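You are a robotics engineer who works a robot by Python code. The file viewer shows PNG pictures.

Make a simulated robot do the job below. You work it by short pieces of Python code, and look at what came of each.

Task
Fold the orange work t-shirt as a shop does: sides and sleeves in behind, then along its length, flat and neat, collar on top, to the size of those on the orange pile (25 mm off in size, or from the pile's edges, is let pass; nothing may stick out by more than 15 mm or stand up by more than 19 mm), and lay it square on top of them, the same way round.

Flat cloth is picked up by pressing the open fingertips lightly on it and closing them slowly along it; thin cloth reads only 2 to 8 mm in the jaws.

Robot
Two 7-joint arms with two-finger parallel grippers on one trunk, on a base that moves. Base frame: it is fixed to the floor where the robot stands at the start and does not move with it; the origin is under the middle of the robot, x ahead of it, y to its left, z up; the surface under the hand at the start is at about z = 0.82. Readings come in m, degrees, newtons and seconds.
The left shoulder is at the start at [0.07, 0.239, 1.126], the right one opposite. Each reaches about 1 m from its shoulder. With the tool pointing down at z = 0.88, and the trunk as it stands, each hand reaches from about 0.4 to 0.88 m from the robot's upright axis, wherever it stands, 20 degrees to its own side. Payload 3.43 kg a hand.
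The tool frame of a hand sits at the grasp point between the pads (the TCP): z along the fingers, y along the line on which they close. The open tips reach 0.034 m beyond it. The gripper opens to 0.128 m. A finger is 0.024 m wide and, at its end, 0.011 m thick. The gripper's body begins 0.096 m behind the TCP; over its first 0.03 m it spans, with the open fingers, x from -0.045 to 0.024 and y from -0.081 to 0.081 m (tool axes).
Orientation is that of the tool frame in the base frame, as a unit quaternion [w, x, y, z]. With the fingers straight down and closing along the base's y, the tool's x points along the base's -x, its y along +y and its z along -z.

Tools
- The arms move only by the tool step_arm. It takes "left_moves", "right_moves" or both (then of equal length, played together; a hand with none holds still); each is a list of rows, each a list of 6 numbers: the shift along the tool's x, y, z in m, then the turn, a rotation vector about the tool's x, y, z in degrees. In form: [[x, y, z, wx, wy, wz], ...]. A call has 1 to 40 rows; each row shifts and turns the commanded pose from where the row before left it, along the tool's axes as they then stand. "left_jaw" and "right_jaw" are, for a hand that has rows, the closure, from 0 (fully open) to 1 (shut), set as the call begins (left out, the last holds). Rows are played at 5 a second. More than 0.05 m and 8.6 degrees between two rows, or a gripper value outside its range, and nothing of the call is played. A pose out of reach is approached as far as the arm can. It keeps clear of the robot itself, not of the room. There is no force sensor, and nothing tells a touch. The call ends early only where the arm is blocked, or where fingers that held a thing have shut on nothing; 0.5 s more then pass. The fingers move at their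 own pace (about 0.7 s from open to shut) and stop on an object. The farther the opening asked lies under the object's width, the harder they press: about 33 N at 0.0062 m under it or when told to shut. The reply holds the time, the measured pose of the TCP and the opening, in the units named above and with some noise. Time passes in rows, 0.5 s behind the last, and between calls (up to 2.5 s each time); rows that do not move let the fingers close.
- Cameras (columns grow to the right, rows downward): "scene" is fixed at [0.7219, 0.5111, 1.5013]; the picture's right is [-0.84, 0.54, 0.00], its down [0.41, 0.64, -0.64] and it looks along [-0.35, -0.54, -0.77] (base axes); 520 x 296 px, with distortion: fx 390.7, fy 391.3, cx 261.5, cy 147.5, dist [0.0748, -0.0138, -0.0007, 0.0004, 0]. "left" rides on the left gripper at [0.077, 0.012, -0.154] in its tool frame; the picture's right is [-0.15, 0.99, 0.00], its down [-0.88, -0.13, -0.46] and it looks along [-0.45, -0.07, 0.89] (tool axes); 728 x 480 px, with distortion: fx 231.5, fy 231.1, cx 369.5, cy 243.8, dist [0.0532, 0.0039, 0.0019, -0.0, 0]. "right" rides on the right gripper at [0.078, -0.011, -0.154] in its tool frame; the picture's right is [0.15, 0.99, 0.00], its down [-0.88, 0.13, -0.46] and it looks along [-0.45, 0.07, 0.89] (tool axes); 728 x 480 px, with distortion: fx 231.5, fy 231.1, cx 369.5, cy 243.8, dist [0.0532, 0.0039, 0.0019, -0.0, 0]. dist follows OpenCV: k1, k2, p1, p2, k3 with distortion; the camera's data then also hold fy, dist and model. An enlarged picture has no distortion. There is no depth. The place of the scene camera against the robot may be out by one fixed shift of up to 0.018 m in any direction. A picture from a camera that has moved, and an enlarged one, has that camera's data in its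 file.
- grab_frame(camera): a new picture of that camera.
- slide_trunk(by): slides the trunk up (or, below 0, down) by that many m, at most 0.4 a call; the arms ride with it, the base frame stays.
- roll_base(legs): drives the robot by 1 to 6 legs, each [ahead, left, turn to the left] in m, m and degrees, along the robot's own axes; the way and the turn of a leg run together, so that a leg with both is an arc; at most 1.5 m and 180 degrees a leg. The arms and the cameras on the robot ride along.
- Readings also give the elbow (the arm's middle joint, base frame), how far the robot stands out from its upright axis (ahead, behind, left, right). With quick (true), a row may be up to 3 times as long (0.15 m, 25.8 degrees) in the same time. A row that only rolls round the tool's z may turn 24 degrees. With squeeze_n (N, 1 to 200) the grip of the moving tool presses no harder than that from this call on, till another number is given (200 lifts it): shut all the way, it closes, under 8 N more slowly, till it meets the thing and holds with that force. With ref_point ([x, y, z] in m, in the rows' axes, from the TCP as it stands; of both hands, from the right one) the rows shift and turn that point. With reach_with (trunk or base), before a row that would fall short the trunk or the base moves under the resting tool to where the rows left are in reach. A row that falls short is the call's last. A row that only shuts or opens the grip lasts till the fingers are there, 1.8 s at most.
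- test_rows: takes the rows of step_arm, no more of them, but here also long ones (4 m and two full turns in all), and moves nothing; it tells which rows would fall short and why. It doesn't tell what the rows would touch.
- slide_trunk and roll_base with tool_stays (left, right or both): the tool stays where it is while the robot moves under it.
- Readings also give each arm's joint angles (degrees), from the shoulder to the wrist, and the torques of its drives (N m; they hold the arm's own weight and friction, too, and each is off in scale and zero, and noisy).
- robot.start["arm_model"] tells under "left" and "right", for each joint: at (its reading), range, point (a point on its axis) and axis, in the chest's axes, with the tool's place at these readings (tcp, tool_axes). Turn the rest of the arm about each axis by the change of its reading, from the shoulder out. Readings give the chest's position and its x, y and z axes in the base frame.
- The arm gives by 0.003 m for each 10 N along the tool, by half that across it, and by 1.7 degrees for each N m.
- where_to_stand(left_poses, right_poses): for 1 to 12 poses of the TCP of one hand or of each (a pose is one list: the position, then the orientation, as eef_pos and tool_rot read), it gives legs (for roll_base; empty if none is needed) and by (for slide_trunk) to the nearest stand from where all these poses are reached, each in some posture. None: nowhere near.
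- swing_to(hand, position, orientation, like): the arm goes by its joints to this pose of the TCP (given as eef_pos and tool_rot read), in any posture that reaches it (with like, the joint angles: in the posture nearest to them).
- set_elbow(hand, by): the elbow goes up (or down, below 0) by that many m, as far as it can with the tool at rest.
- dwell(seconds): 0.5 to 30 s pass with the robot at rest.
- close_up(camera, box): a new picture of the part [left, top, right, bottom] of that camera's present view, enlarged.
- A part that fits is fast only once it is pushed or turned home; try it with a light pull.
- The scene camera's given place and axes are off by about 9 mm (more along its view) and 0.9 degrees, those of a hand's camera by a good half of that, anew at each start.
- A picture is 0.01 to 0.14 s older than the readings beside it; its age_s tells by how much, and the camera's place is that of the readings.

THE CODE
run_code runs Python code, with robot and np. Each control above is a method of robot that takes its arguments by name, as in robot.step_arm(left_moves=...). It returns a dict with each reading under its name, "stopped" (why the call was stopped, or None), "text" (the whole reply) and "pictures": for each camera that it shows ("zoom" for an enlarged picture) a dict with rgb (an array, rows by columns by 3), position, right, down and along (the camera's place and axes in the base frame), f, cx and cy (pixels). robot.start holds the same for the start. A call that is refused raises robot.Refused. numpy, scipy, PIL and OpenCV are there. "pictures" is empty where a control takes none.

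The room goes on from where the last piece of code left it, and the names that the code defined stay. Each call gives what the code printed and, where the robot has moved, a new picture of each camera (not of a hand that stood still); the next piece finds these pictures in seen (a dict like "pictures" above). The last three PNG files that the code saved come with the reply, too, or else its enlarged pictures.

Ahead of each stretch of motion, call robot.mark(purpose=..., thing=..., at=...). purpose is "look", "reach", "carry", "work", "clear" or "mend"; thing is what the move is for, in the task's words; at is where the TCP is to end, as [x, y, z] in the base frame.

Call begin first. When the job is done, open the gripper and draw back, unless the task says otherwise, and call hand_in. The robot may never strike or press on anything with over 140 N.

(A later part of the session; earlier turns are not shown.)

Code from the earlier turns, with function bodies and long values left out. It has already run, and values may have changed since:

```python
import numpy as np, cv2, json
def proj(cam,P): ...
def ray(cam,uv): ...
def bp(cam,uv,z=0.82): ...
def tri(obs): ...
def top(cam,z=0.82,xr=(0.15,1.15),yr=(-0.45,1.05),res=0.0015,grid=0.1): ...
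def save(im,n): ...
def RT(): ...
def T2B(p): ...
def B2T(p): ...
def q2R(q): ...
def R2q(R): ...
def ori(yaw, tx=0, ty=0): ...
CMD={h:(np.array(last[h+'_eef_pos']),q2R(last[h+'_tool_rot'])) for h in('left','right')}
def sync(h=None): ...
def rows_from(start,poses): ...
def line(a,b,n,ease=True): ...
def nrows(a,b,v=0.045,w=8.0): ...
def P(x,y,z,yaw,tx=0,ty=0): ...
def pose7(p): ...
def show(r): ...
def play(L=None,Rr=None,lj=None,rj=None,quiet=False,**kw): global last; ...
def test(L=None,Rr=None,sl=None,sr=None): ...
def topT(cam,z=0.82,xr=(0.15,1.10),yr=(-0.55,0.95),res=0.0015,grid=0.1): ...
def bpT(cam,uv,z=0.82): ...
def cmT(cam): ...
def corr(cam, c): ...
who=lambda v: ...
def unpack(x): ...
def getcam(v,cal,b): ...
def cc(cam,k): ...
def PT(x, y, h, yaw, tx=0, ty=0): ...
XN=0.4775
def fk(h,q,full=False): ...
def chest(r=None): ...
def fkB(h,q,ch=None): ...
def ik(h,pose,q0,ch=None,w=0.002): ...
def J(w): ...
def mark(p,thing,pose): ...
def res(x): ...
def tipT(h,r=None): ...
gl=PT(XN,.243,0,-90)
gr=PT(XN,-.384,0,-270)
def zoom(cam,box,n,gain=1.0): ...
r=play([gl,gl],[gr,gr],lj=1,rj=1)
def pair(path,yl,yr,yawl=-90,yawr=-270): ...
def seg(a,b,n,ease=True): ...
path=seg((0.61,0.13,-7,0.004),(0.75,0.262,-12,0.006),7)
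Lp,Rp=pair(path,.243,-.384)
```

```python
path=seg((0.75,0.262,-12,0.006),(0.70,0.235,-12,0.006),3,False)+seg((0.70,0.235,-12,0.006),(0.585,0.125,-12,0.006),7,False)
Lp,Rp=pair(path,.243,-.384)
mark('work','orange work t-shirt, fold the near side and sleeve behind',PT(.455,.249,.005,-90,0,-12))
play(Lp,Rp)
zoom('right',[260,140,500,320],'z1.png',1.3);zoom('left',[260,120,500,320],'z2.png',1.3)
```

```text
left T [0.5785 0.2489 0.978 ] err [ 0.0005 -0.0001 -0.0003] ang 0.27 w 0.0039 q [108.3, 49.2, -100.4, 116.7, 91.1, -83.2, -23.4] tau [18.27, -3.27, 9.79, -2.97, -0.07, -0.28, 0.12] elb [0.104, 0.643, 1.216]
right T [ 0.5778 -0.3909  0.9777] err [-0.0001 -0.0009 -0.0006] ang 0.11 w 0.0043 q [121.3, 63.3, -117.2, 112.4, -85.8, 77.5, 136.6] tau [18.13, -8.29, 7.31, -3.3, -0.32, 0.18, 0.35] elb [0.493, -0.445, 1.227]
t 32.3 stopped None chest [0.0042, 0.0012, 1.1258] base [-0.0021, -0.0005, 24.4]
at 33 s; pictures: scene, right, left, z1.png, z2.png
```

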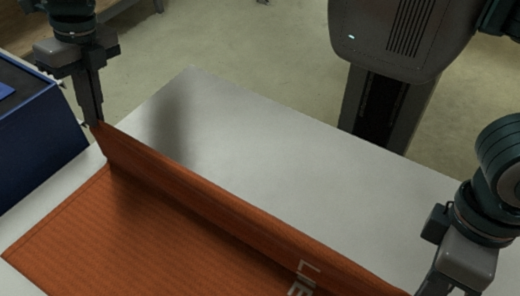

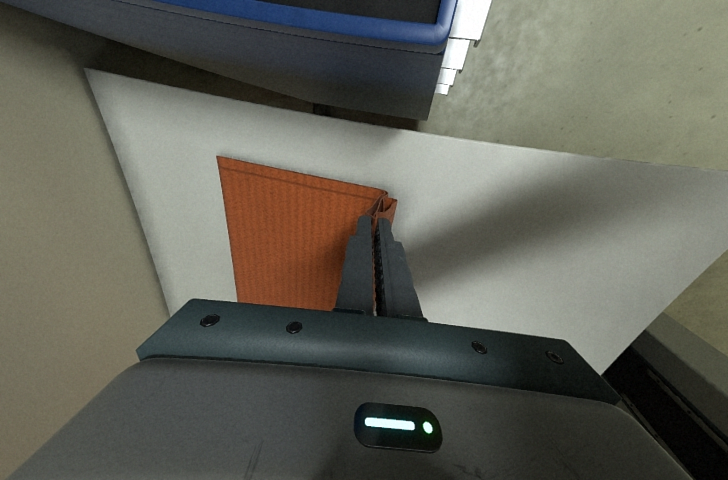

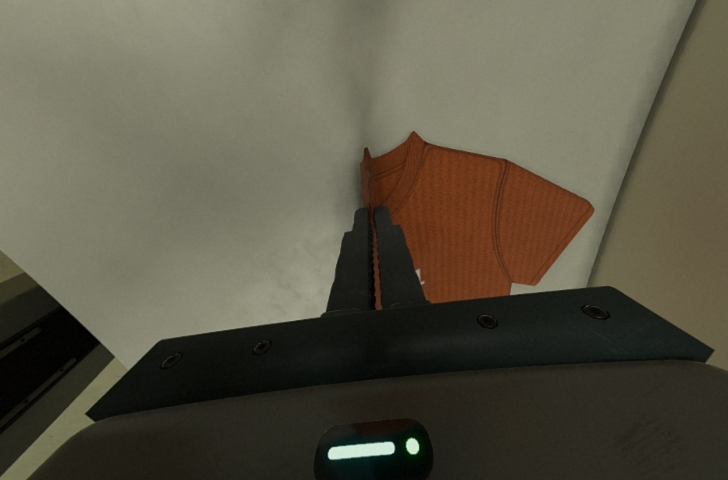

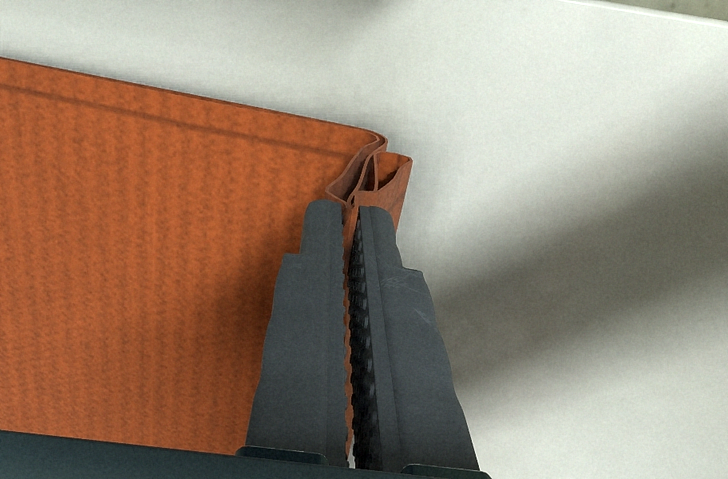

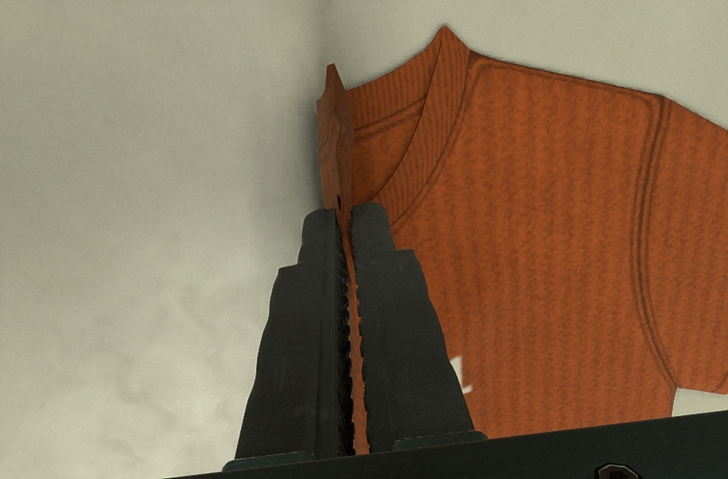

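```python
path=seg((0.585,0.125,-12,0.006),(0.48,0.022,-12,0.005),7,False)+seg((0.48,0.022,-12,0.005),(0.453,0.010,-12,0.003),3,False)
Lp,Rp=pair(path,.243,-.384)
play(Lp,Rp)
zoom('right',[260,140,500,320],'z1.png',1.3);zoom('left',[260,120,500,320],'z2.png',1.3)
```

```text
left T [0.4467 0.2461 0.8637] err [0.0008 0.0001 0.0004] ang 0.27 w 0.0043 q [99.2, 55.0, -107.5, 141.3, 73.2, -79.1, -2.2] tau [13.74, -2.69, 7.1, -0.92, 0.04, -0.18, 0.17] elb [0.072, 0.662, 1.159]
right T [ 0.4456 -0.3884  0.8634] err [-0.0004 -0.0014  0.0001] ang 0.11 w 0.0043 q [112.1, 77.5, -120.8, 136.2, -104.1, 73.9, 150.1] tau [10.6, -7.05, 5.55, -0.6, -0.01, 0.03, 0.34] elb [0.44, -0.516, 1.155]
t 35.4 stopped None chest [0.0033, 0.0009, 1.1247] base [-0.0021, -0.0005, 24.4]
at 35 s; pictures: scene, right, left, z1.png, z2.png
```

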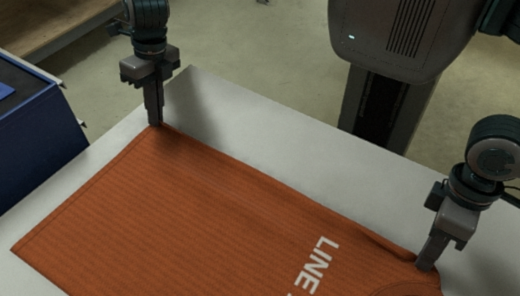

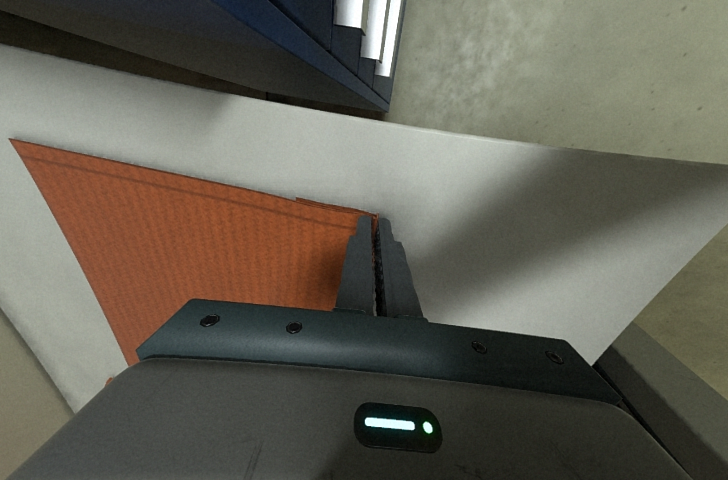

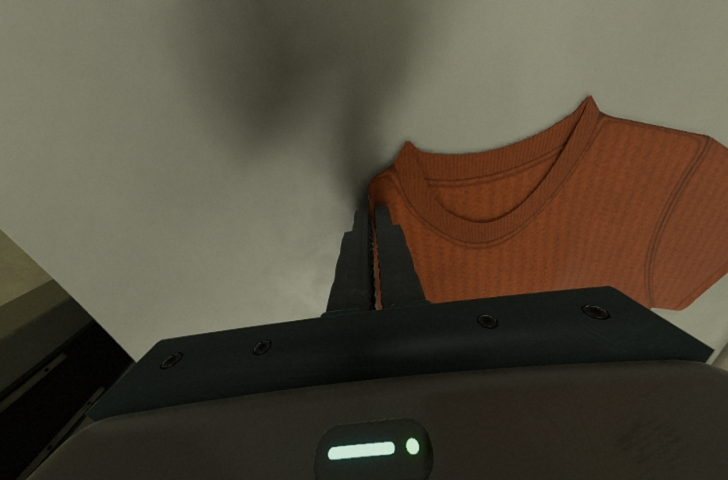

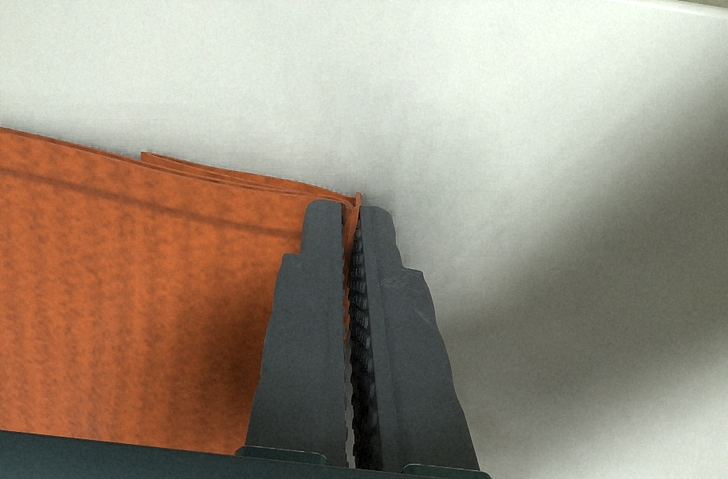

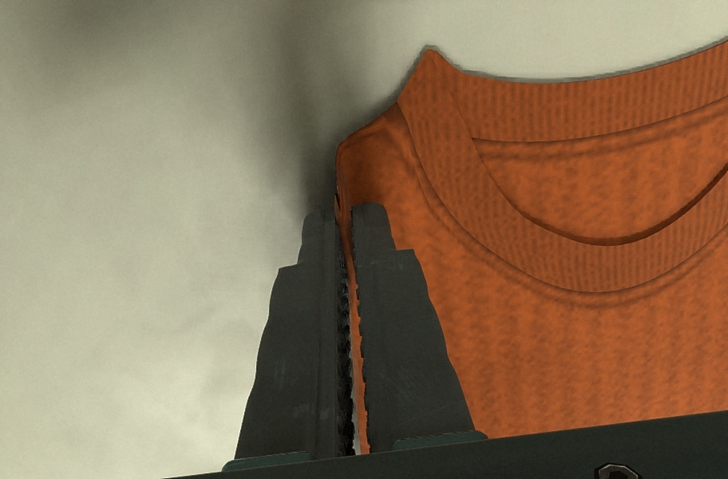

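```python
path=seg((0.453,0.010,-12,0.003),(0.425,0.012,-4,0.003),4,False)+[(0.41,0.013,-1,0.003),(0.40,0.02,0,0.003),(0.40,0.04,0,0.003),(0.41,0.06,0,0.003)]
Lp,Rp=pair(path,.243,-.384)
mark('clear','orange work t-shirt, near fold',Lp[-1])
play(Lp,Rp,lj=J(0.06),rj=J(0.06))
zoom('right',[220,130,500,320],'z1.png',1.3);zoom('left',[330,110,570,310],'z2.png',1.3)
```

```text
left T [0.4103 0.2463 0.9136] err [ 0.0003  0.0003 -0.0004] ang 0.13 w 0.0601 q [105.9, 55.3, -104.2, 139.2, 95.0, -82.4, -7.6] tau [15.52, -3.63, 7.74, -2.53, 0.27, 0.0, 0.18] elb [0.065, 0.6591, 1.192]
right T [ 0.4096 -0.3885  0.914 ] err [-0.0004 -0.0015  0.    ] ang 0.27 w 0.0601 q [118.3, 76.5, -117.3, 134.0, -85.0, 85.7, 145.8] tau [12.3, -9.58, 6.28, -1.53, 0.13, 0.09, 0.43] elb [0.442, -0.512, 1.173]
t 37.7 stopped None chest [0.0033, 0.0009, 1.1253] base [-0.0021, -0.0005, 24.4]
at 38 s; pictures: scene, right, left, z1.png, z2.png
```

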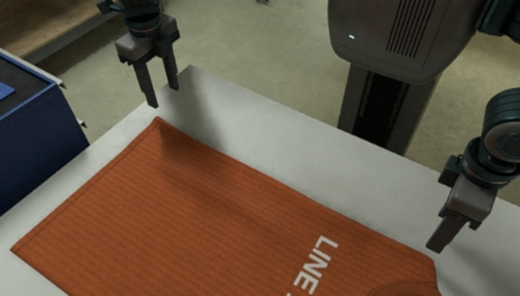

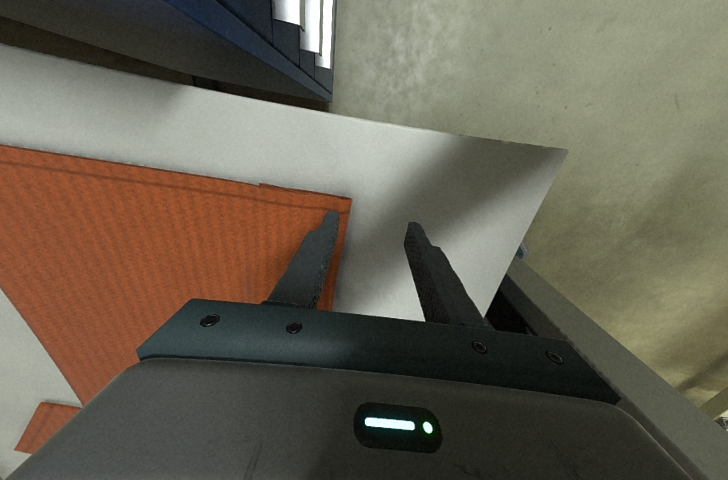

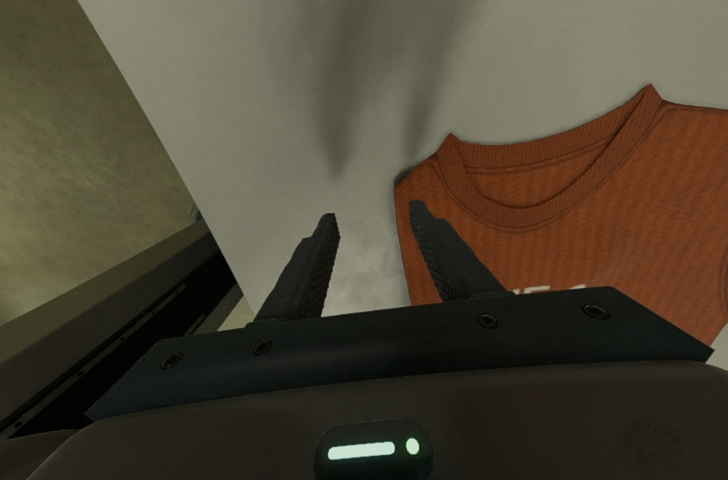

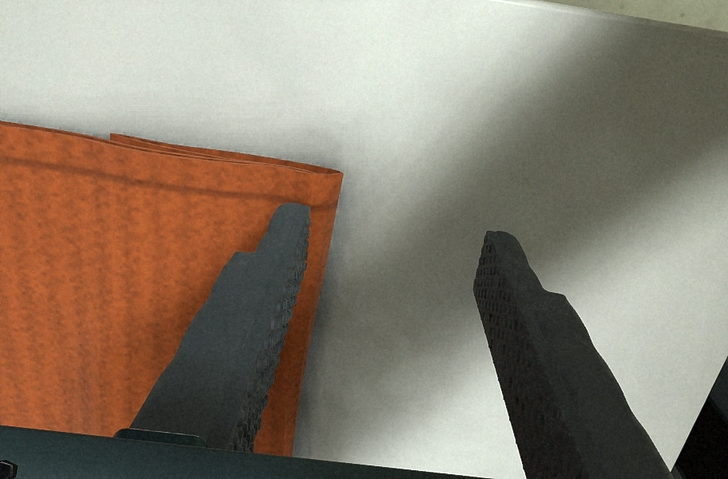

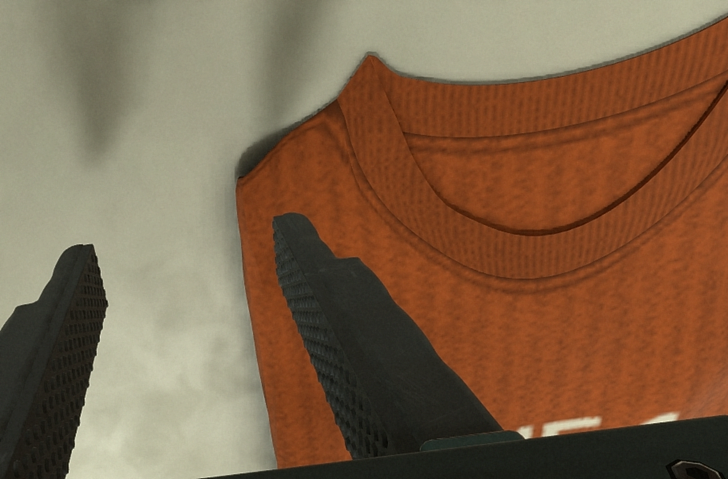

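```python
def tops(S,z=0.824,xr=(0.35,1.0),yr=(-0.47,0.37),res=0.001,grid=0.05,keys=('left','right','scene'),gain=1.3):
    for k in keys:
        if k in S: save(np.clip(top(cc(S[k],k),z,xr,yr,res,grid)*gain,0,255).astype(np.uint8),f'top_{k}.png')
S4=dict(seen);tops(S4)
```

```text
at 38 s; pictures: top_left.png, top_right.png, top_scene.png
```

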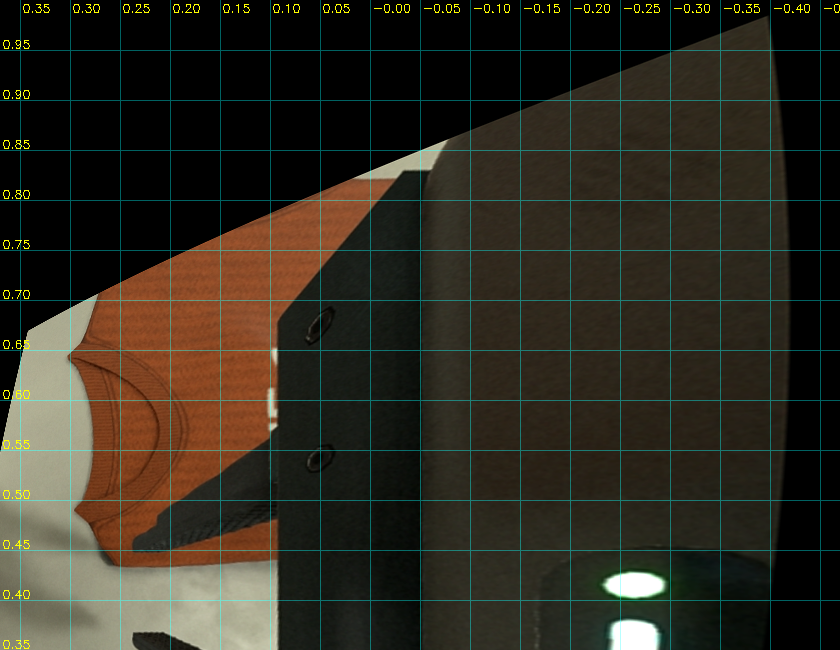

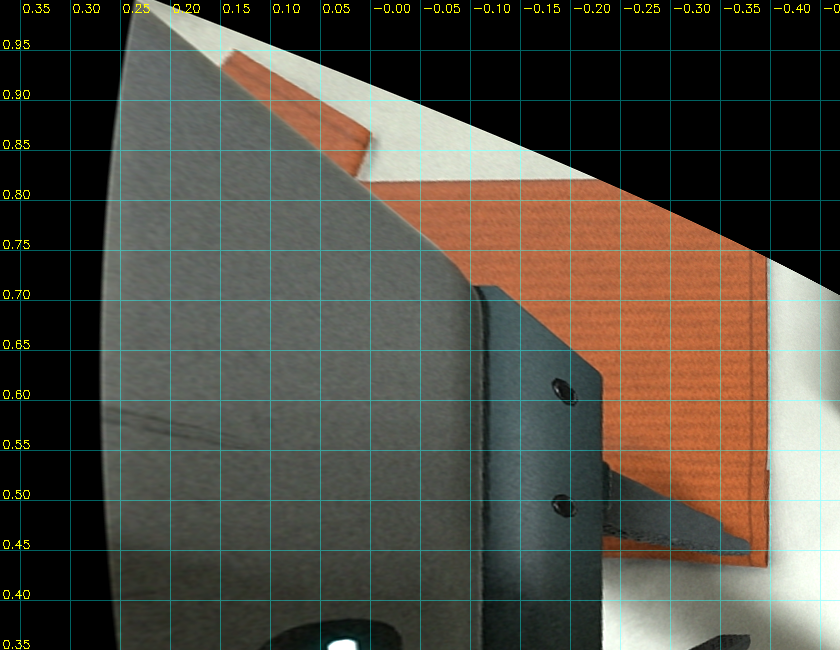

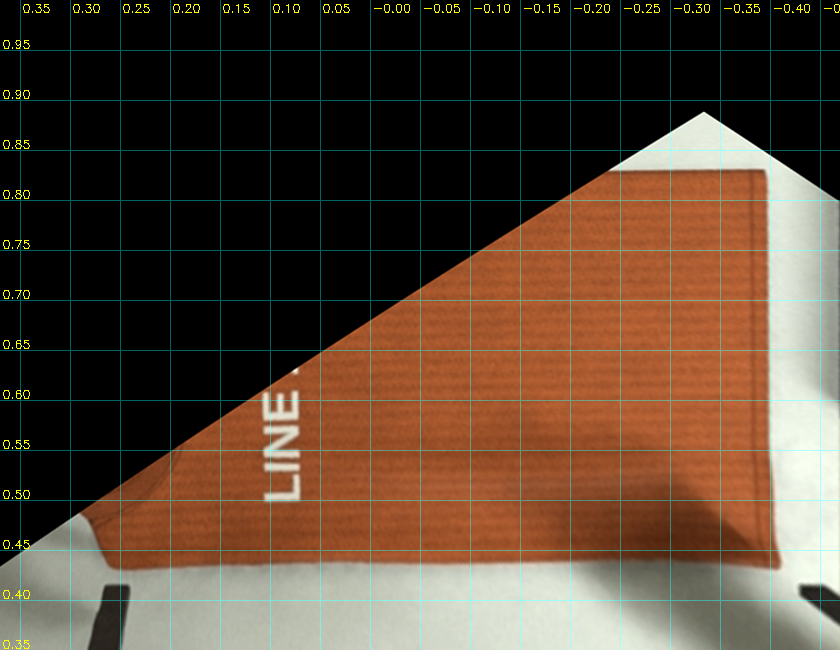

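```python
XF=0.718
gl=PT(XF,.240,.025,-90);gr=PT(XF,-.380,.025,-270)
mark('reach','orange work t-shirt, far fold line',gl)
n=9
Lp=line(CMD['left'],gl,n);Rp=line(CMD['right'],gr,n)
play(Lp,Rp,lj=J(0.058),rj=J(0.058))
S5=dict(seen)
```

```text
left T [0.7185 0.2405 0.8786] err [ 0.0005  0.0005 -0.0004] ang 0.24 w 0.0569 q [96.7, 32.4, -103.4, 76.2, 97.9, -81.7, -47.6] tau [23.94, -1.25, 9.27, -2.53, 0.1, -0.01, 0.24] elb [0.224, 0.587, 1.162]
right T [ 0.7178 -0.3817  0.8786] err [-0.0002 -0.0017 -0.0004] ang 0.48 w 0.0569 q [102.1, 42.0, -114.4, 72.1, -75.9, 77.6, 116.7] tau [26.87, -3.22, 6.55, -2.59, -0.01, -0.06, 0.44] elb [0.576, -0.292, 1.183]
t 40.1 stopped None chest [0.0051, 0.0017, 1.1247] base [-0.0021, -0.0005, 24.4]
at 40 s; pictures: scene, right, left
```

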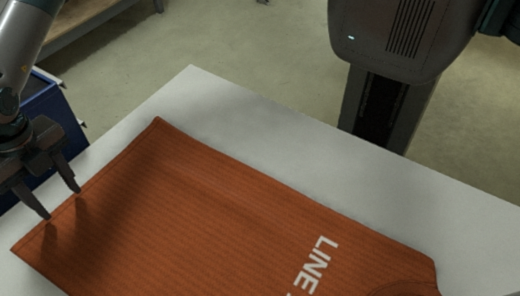

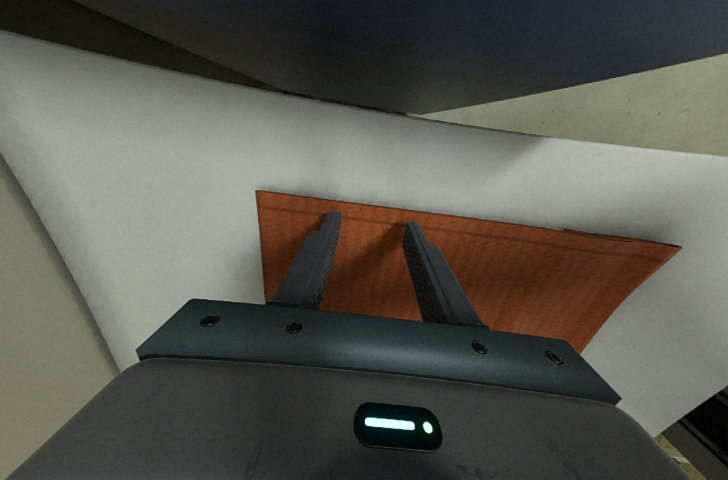

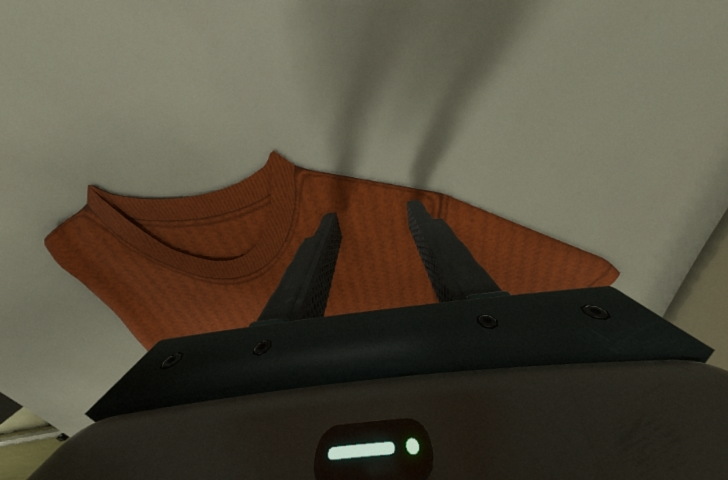

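```python
S5=dict(seen)
a=top(cc(S5['left'],'left'),0.824,(0.40,0.90),(0.13,0.35),0.0006,0.025);b_=top(cc(S5['right'],'right'),0.824,(0.40,0.90),(-0.48,-0.26),0.0006,0.025)
save(np.hstack([a,b_]),'z1.png')
```

```text
at 40 s; pictures: z1.png
```

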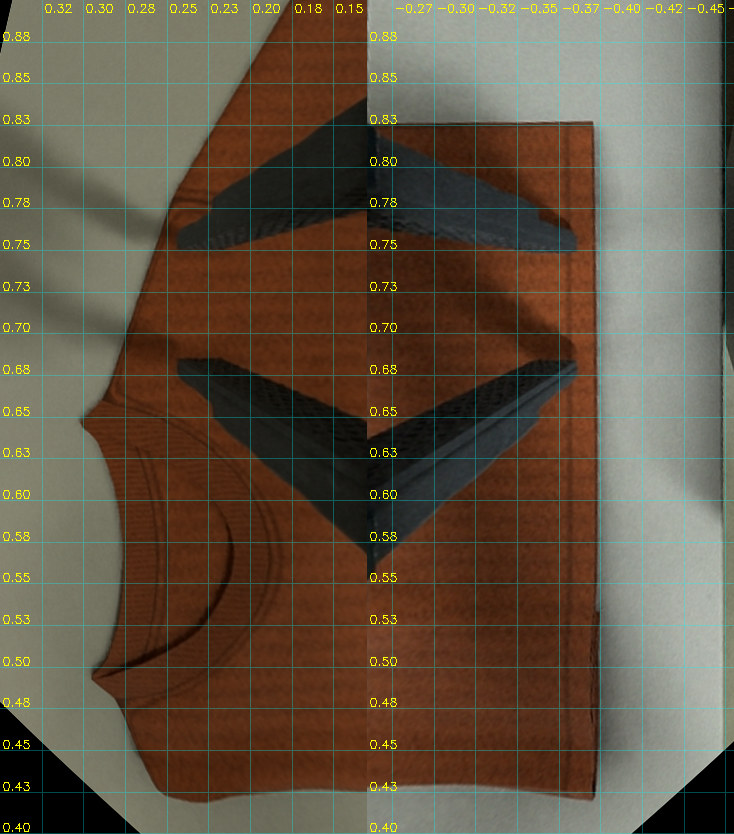

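```python
yl,yr=.241,-.379
mark('reach','orange work t-shirt, far fold line',PT(XF,yl,0,-90))
Lp,Rp=pair([(XF,.012,0,0),(XF,.004,0,0),(XF,0,0,0)],yl,yr)
play(Lp,Rp)
mark('work','orange work t-shirt, pinch the far fold line',PT(XF-.026,yl,0,-90))
w0=0.057
for w in(0.048,0.039,0.030,0.021):
    Lp,Rp=pair([(XF-(w0-w)/2,0,0,0)],yl,yr)
    r=play(Lp,Rp,lj=J(w),rj=J(w),quiet=True);print(r['left_width'],r['right_width'],np.round(B2T(r['left_eef_pos']),4),np.round(B2T(r['right_eef_pos']),4))
Lp,Rp=pair([(XF-0.024,0,0,0),(XF-0.026,0,0,0)],yl,yr)
play(Lp,Rp,lj=1,rj=1)
zoom('right',[335,185,415,245],'z2.png',1.4);zoom('left',[320,160,430,240],'z3.png',1.4)
```

```text
left T [0.7191 0.2415 0.8567] err [0.0011 0.0005 0.0027] ang 0.12 w 0.0569 q [94.7, 32.4, -103.5, 75.9, 96.5, -80.1, -47.6] tau [20.75, -2.21, 7.89, -2.72, 0.31, -0.08, 0.09] elb [0.225, 0.588, 1.149]
right T [ 0.7177 -0.3809  0.8567] err [-0.0003 -0.0019  0.0027] ang 0.17 w 0.0569 q [100.2, 41.9, -114.5, 72.1, -76.9, 75.5, 117.1] tau [23.56, -2.83, 5.11, -2.13, 0.22, 0.07, 0.4] elb [0.578, -0.291, 1.172]
t 41.0 stopped None chest [0.0044, 0.0015, 1.1249] base [-0.0021, -0.0005, 24.4]
0.0468 0.0472 [0.7152 0.2409 0.8566] [ 0.7148 -0.38    0.8566]
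0.0367 0.0371 [0.7097 0.2409 0.8567] [ 0.7092 -0.38    0.8565]
0.0296 0.03 [0.7062 0.2406 0.8567] [ 0.7058 -0.3804  0.8566]
0.0199 0.0199 [0.7019 0.2404 0.8567] [ 0.7012 -0.3797  0.8567]
left T [0.6935 0.2406 0.8568] err [ 0.0015 -0.0004  0.0028] ang 0.48 w 0.0047 q [95.7, 35.0, -104.4, 82.8, 96.1, -79.1, -43.7] tau [20.28, -0.08, 8.06, -2.38, 0.52, -0.27, 0.1] elb [0.209, 0.599, 1.1531]
right T [ 0.6931 -0.3799  0.8568] err [ 0.0011 -0.0009  0.0028] ang 0.2 w 0.0043 q [101.4, 45.0, -115.0, 79.1, -78.7, 75.0, 120.8] tau [21.72, -1.72, 4.71, -1.88, 0.24, 0.36, 0.36] elb [0.571, -0.313, 1.176]
t 46.3 stopped None chest [0.0044, 0.0016, 1.1247] base [-0.0021, -0.0005, 24.4]
at 47 s; pictures: scene, right, left, z2.png, z3.png
```

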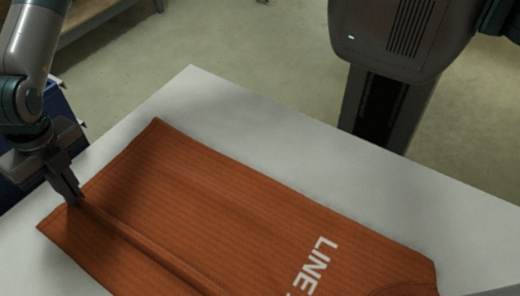

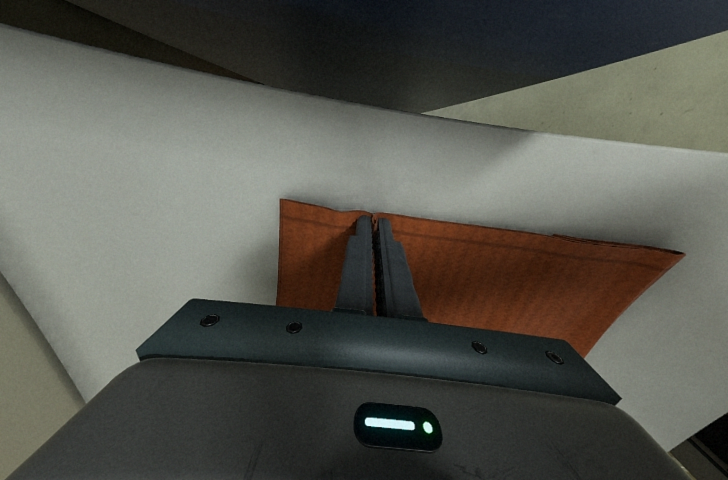

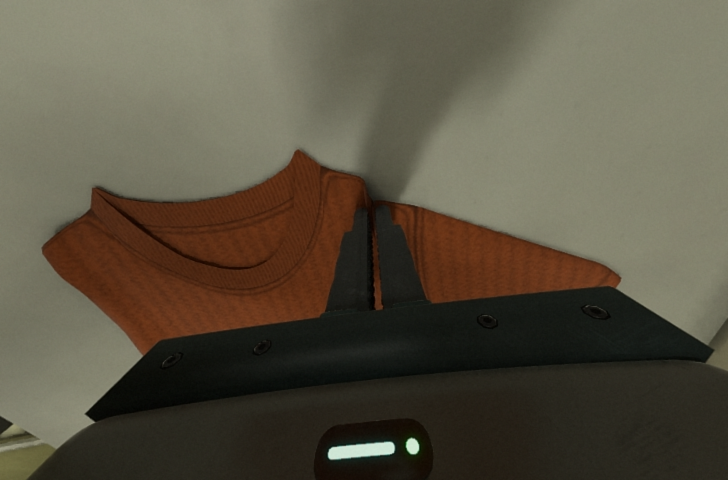

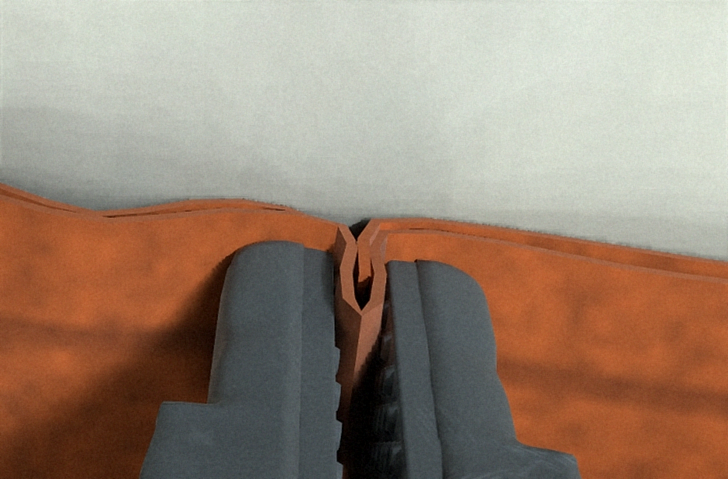

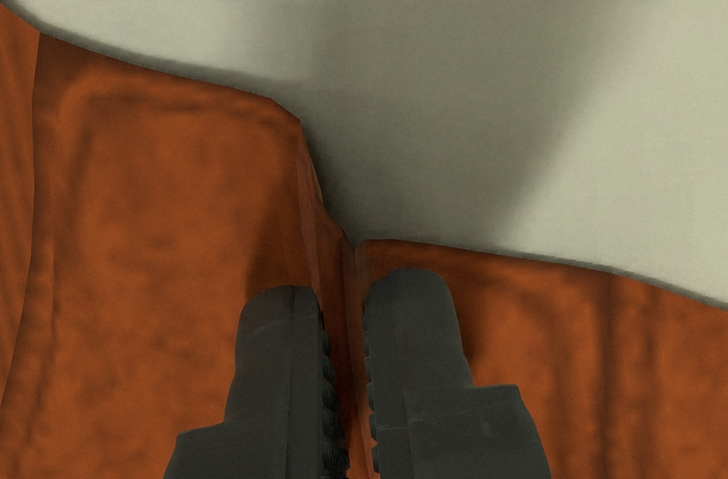

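```python
path=[(0.691,0.012,0,0.001),(0.680,0.035,0,0.002),(0.662,0.06,0,0.003),(0.640,0.085,0,0.004),(0.615,0.11,0,0.004),(0.59,0.135,0,0.005),(0.565,0.158,0,0.005),(0.54,0.18,0,0.005),(0.515,0.20,0,0.005),(0.493,0.217,0,0.005),(0.477,0.228,0,0.005),(0.468,0.233,0,0.005)]
Lp,Rp=pair(path,yl,yr)
mark('work','orange work t-shirt, fold the far side and sleeve behind',Lp[-1])
play(Lp,Rp)
zoom('right',[260,140,500,320],'z1.png',1.3);zoom('left',[260,120,500,320],'z2.png',1.3)
```

```text
left T [0.4689 0.2461 1.0866] err [ 0.0009  0.0001 -0.0004] ang 0.13 w 0.0047 q [120.7, 50.6, -95.2, 120.7, 116.1, -96.0, -19.7] tau [16.05, -6.62, 8.85, -4.0, 0.12, -0.34, 0.15] elb [0.07, 0.636, 1.274]
right T [ 0.4686 -0.3862  1.0861] err [ 0.0006 -0.0022 -0.0009] ang 0.32 w 0.0043 q [132.6, 65.9, -110.2, 116.4, -66.5, 99.7, 139.4] tau [14.95, -12.5, 6.54, -4.19, -0.14, 0.42, 0.44] elb [0.462, -0.469, 1.255]
t 49.6 stopped None chest [0.0038, 0.001, 1.1251] base [-0.0021, -0.0005, 24.4]
at 50 s; pictures: scene, right, left, z1.png, z2.png
```

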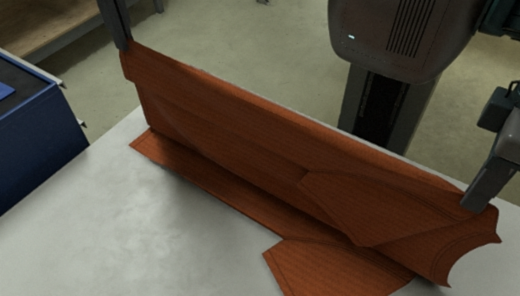

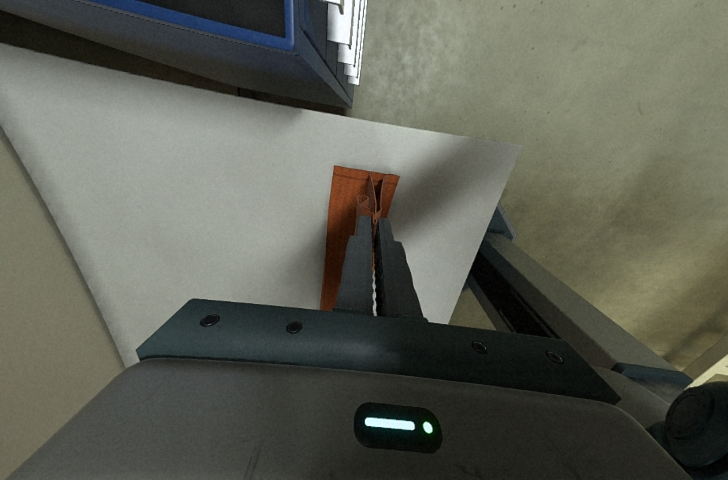

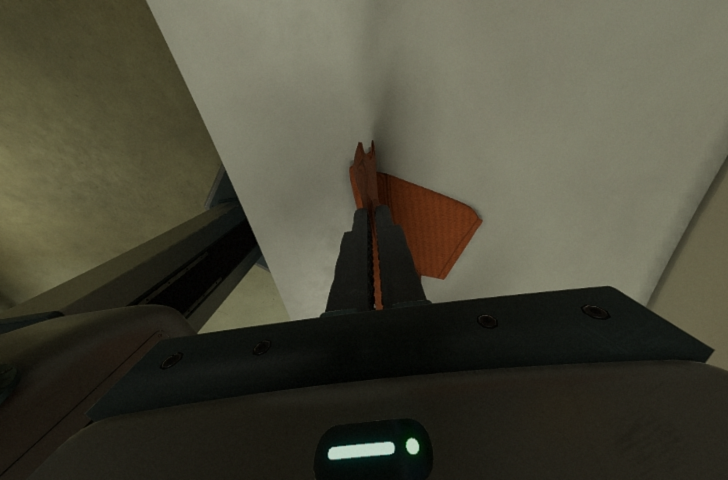

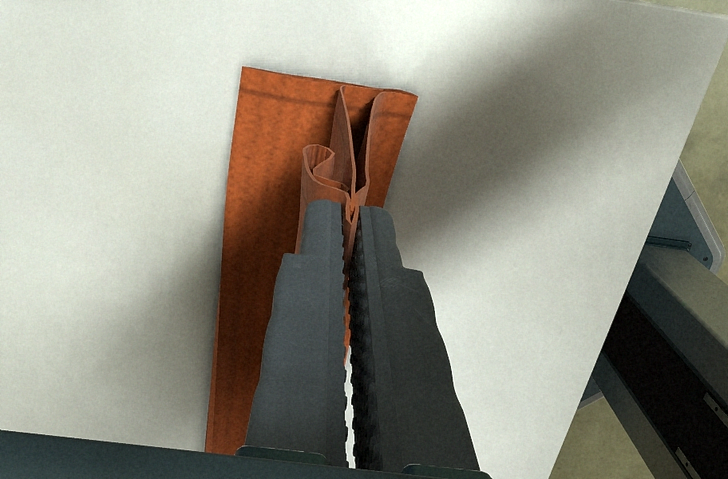

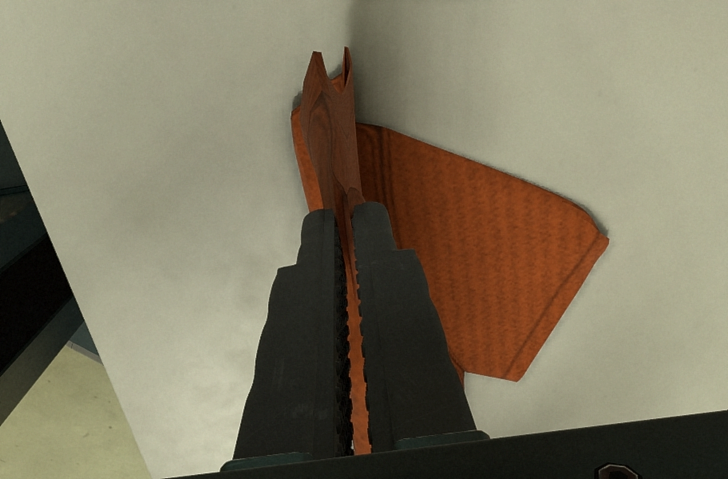

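```python
zoom('scene',[250,130,520,296],'z1.png',1.6);zoom('scene',[90,20,310,200],'z2.png',1.6)
c=cc(seen['right'],'right');print(bp(c,[(335,166),(399,176)],0.824))
```

```text
[[ 0.53159943 -0.39608324  0.824     ]
 [ 0.41865393 -0.39601354  0.824     ]]
at 50 s; pictures: z1.png, z2.png
```

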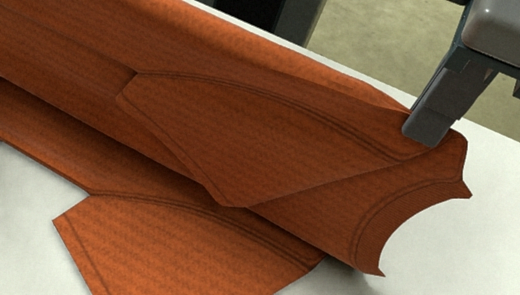

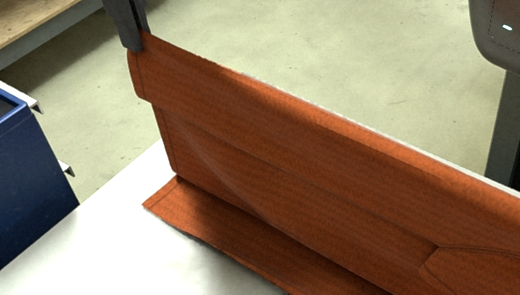

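```python
path=seg((0.468,0.233,0,0.005),(0.572,0.135,7,0.005),7,False)
Lp,Rp=pair(path,yl,yr)
mark('work','orange work t-shirt, fold the far side and sleeve behind',PT(.697,yl,.012,-90,0,12))
play(Lp,Rp)
zoom('right',[260,140,500,320],'z1.png',1.3);zoom('scene',[250,130,520,296],'z2.png',1.6)
```

```text
left T [0.5766 0.2462 0.9882] err [ 0.0005  0.0002 -0.0005] ang 0.29 w 0.0047 q [107.7, 43.4, -100.4, 101.4, 108.5, -92.9, -33.2] tau [19.72, -2.42, 9.35, -3.46, 0.28, -0.45, 0.16] elb [0.144, 0.626, 1.221]
right T [ 0.5759 -0.386   0.9882] err [-0.0003 -0.002  -0.0005] ang 0.15 w 0.0043 q [117.5, 54.8, -114.8, 97.3, -70.6, 91.7, 128.5] tau [20.88, -7.59, 7.04, -3.43, -0.25, 0.27, 0.41] elb [0.525, -0.39, 1.238]
t 52.4 stopped None chest [0.0043, 0.0013, 1.1251] base [-0.0021, -0.0005, 24.4]
at 53 s; pictures: scene, right, left, z1.png, z2.png
```

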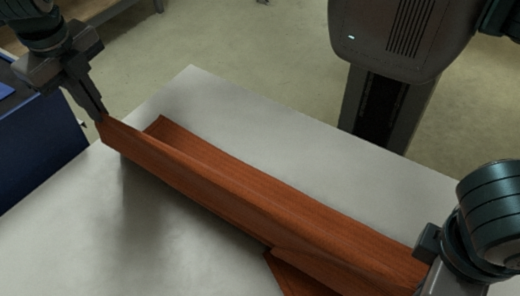

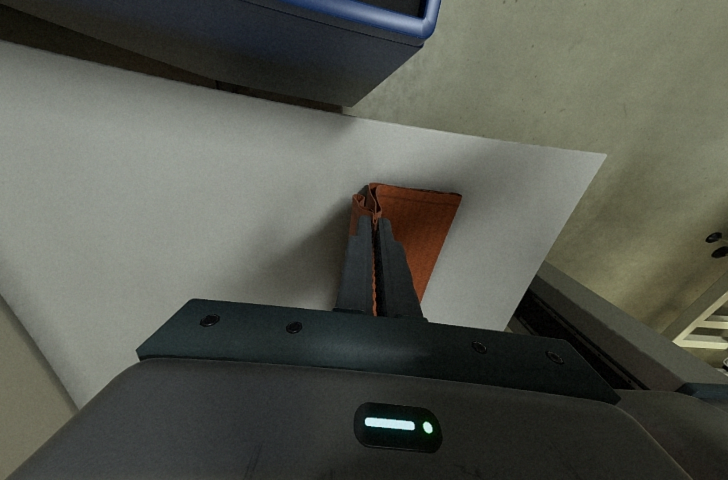

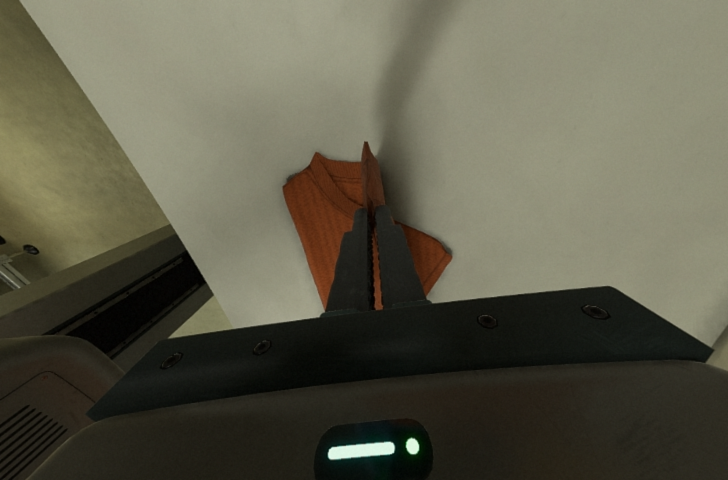

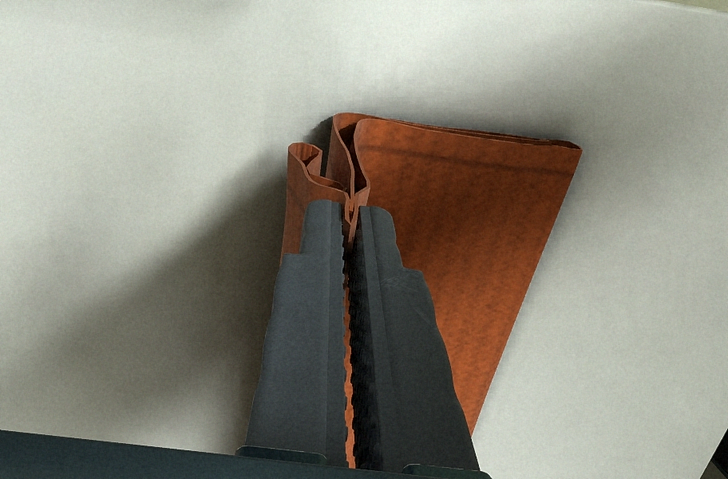

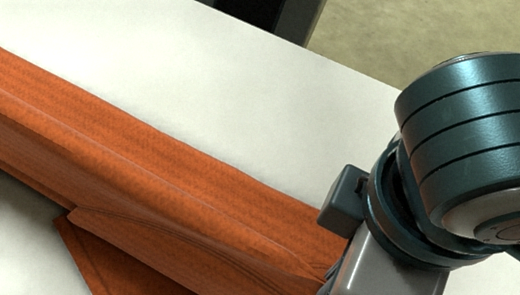

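```python
path=seg((0.572,0.135,7,0.005),(0.682,0.026,12,0.004),7,False)+seg((0.682,0.026,12,0.004),(0.698,0.011,12,0.002),2,False)
Lp,Rp=pair(path,yl,yr)
play(Lp,Rp)
zoom('right',[320,160,640,320],'z1.png',1.3);zoom('left',[60,120,420,360],'z2.png',1.3)
```

```text
left T [0.7059 0.2433 0.864 ] err [ 0.0008  0.0003 -0.0003] ang 0.16 w 0.0047 q [94.4, 28.0, -104.0, 65.4, 105.6, -90.4, -54.5] tau [24.76, -0.8, 8.49, -2.99, 0.1, -0.09, 0.16] elb [0.25, 0.567, 1.148]
right T [ 0.7048 -0.3826  0.8642] err [-0.0003 -0.0016 -0.0001] ang 0.27 w 0.0047 q [98.8, 36.9, -114.5, 61.1, -69.9, 87.9, 110.4] tau [28.14, -1.81, 5.27, -3.09, -0.14, 0.03, 0.42] elb [0.586, -0.2531, 1.167]
t 55.5 stopped None chest [0.0054, 0.0019, 1.1252] base [-0.0021, -0.0005, 24.4]
at 56 s; pictures: scene, right, left, z1.png, z2.png
```

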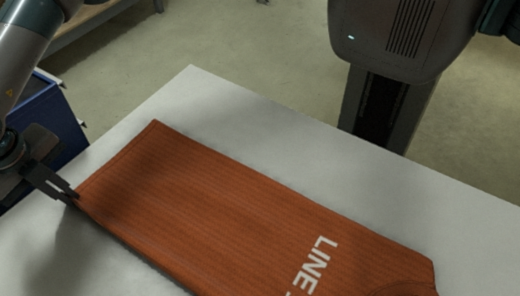

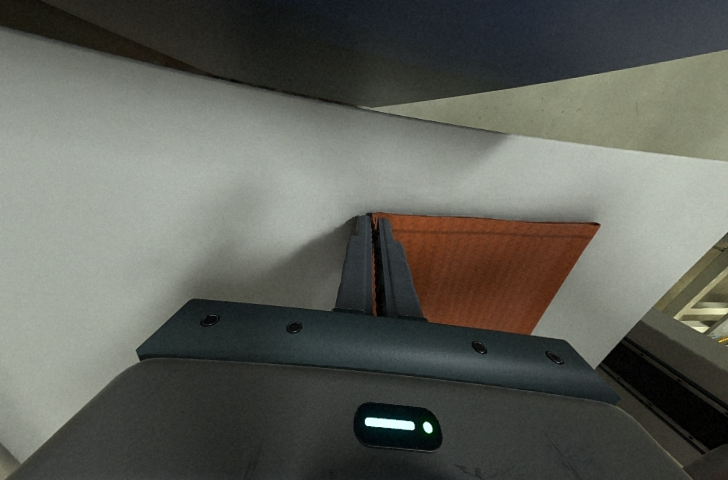

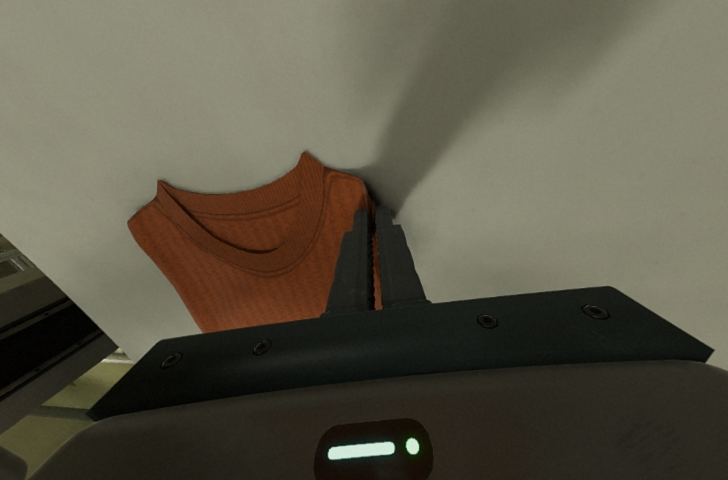

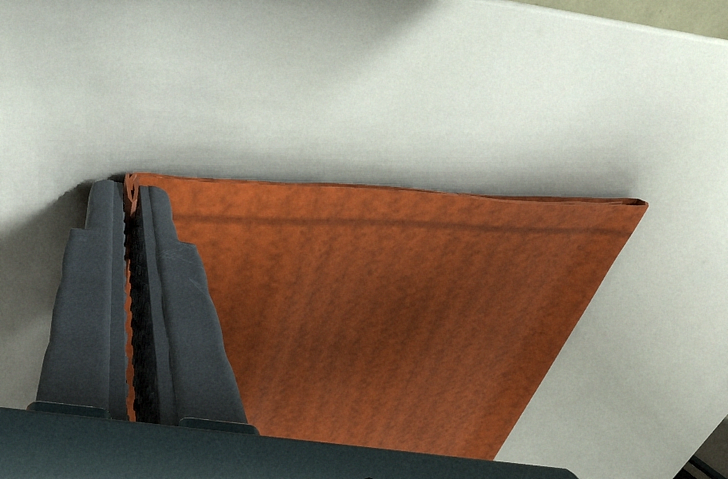

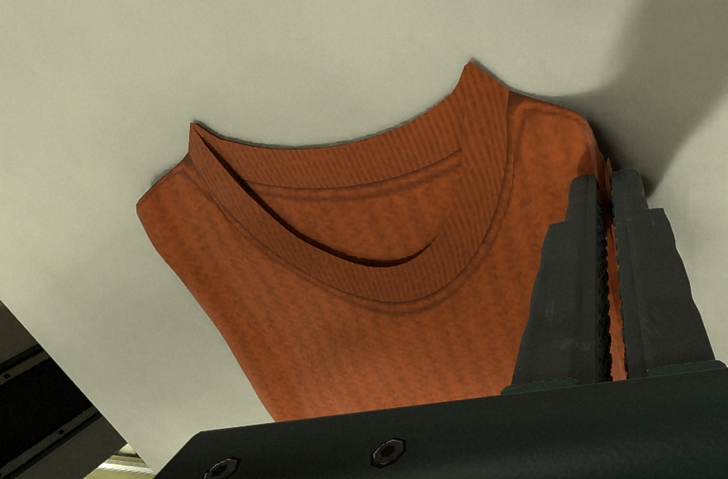

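```python
path=seg((0.698,0.011,12,0.002),(0.726,0.013,4,0.002),4,False)+[(0.741,0.014,1,0.002),(0.750,0.021,0,0.002),(0.749,0.042,0,0.002),(0.735,0.07,0,0.002),(0.715,0.09,0,0.002)]
Lp,Rp=pair(path,yl,yr)
mark('clear','orange work t-shirt, far fold',Lp[-1])
play(Lp,Rp,lj=J(0.07),rj=J(0.07))
```

```text
left T [0.7165 0.2435 0.9437] err [ 0.0015  0.0005 -0.0003] ang 0.12 w 0.0694 q [102.3, 32.7, -103.1, 76.4, 101.4, -86.2, -48.0] tau [24.09, -2.46, 9.49, -2.71, 0.26, -0.09, 0.13] elb [0.218, 0.586, 1.199]
right T [ 0.7156 -0.3833  0.9436] err [ 0.0006 -0.0023 -0.0004] ang 0.36 w 0.0706 q [107.8, 42.3, -114.2, 72.3, -73.6, 82.7, 116.2] tau [26.56, -4.17, 6.56, -2.9, 0.08, 0.04, 0.38] elb [0.569, -0.297, 1.216]
t 58.4 stopped None chest [0.0053, 0.0018, 1.1256] base [-0.0021, -0.0005, 24.4]
at 58 s; pictures: scene, right, left
```

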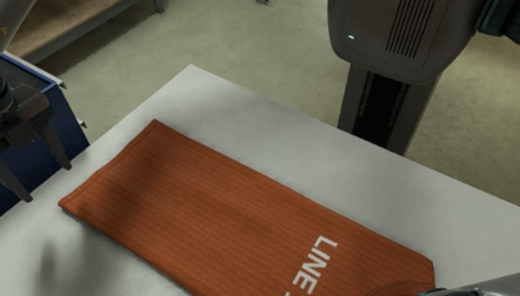

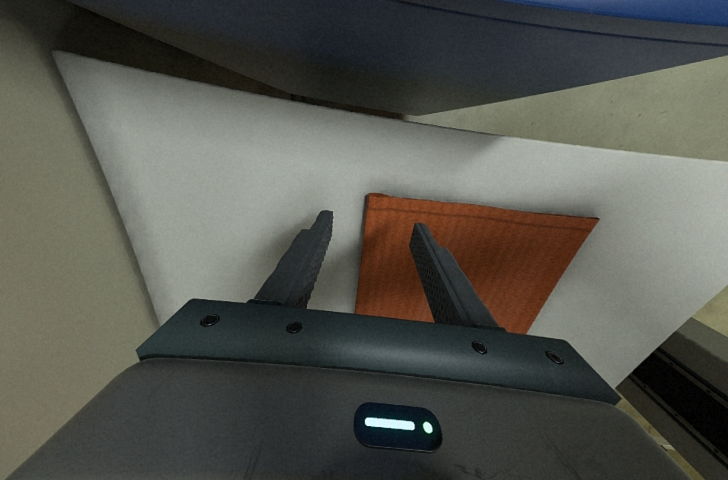

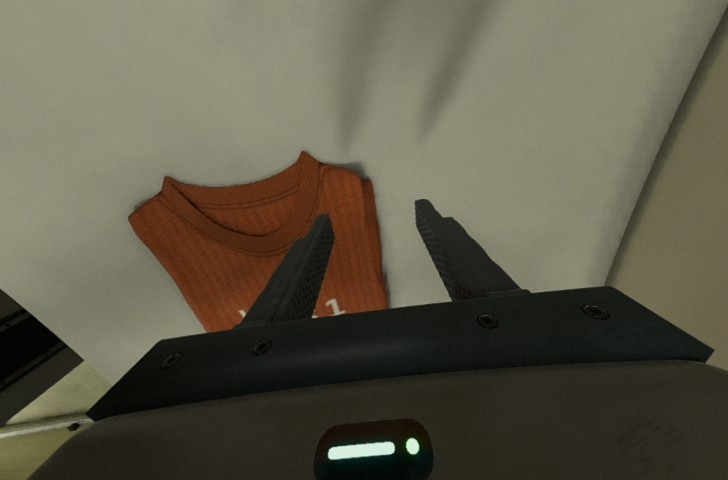

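```python
S6=dict(seen);tops(S6,z=0.828,xr=(0.38,0.80),res=0.0008)
```

```text
at 58 s; pictures: top_left.png, top_right.png, top_scene.png
```

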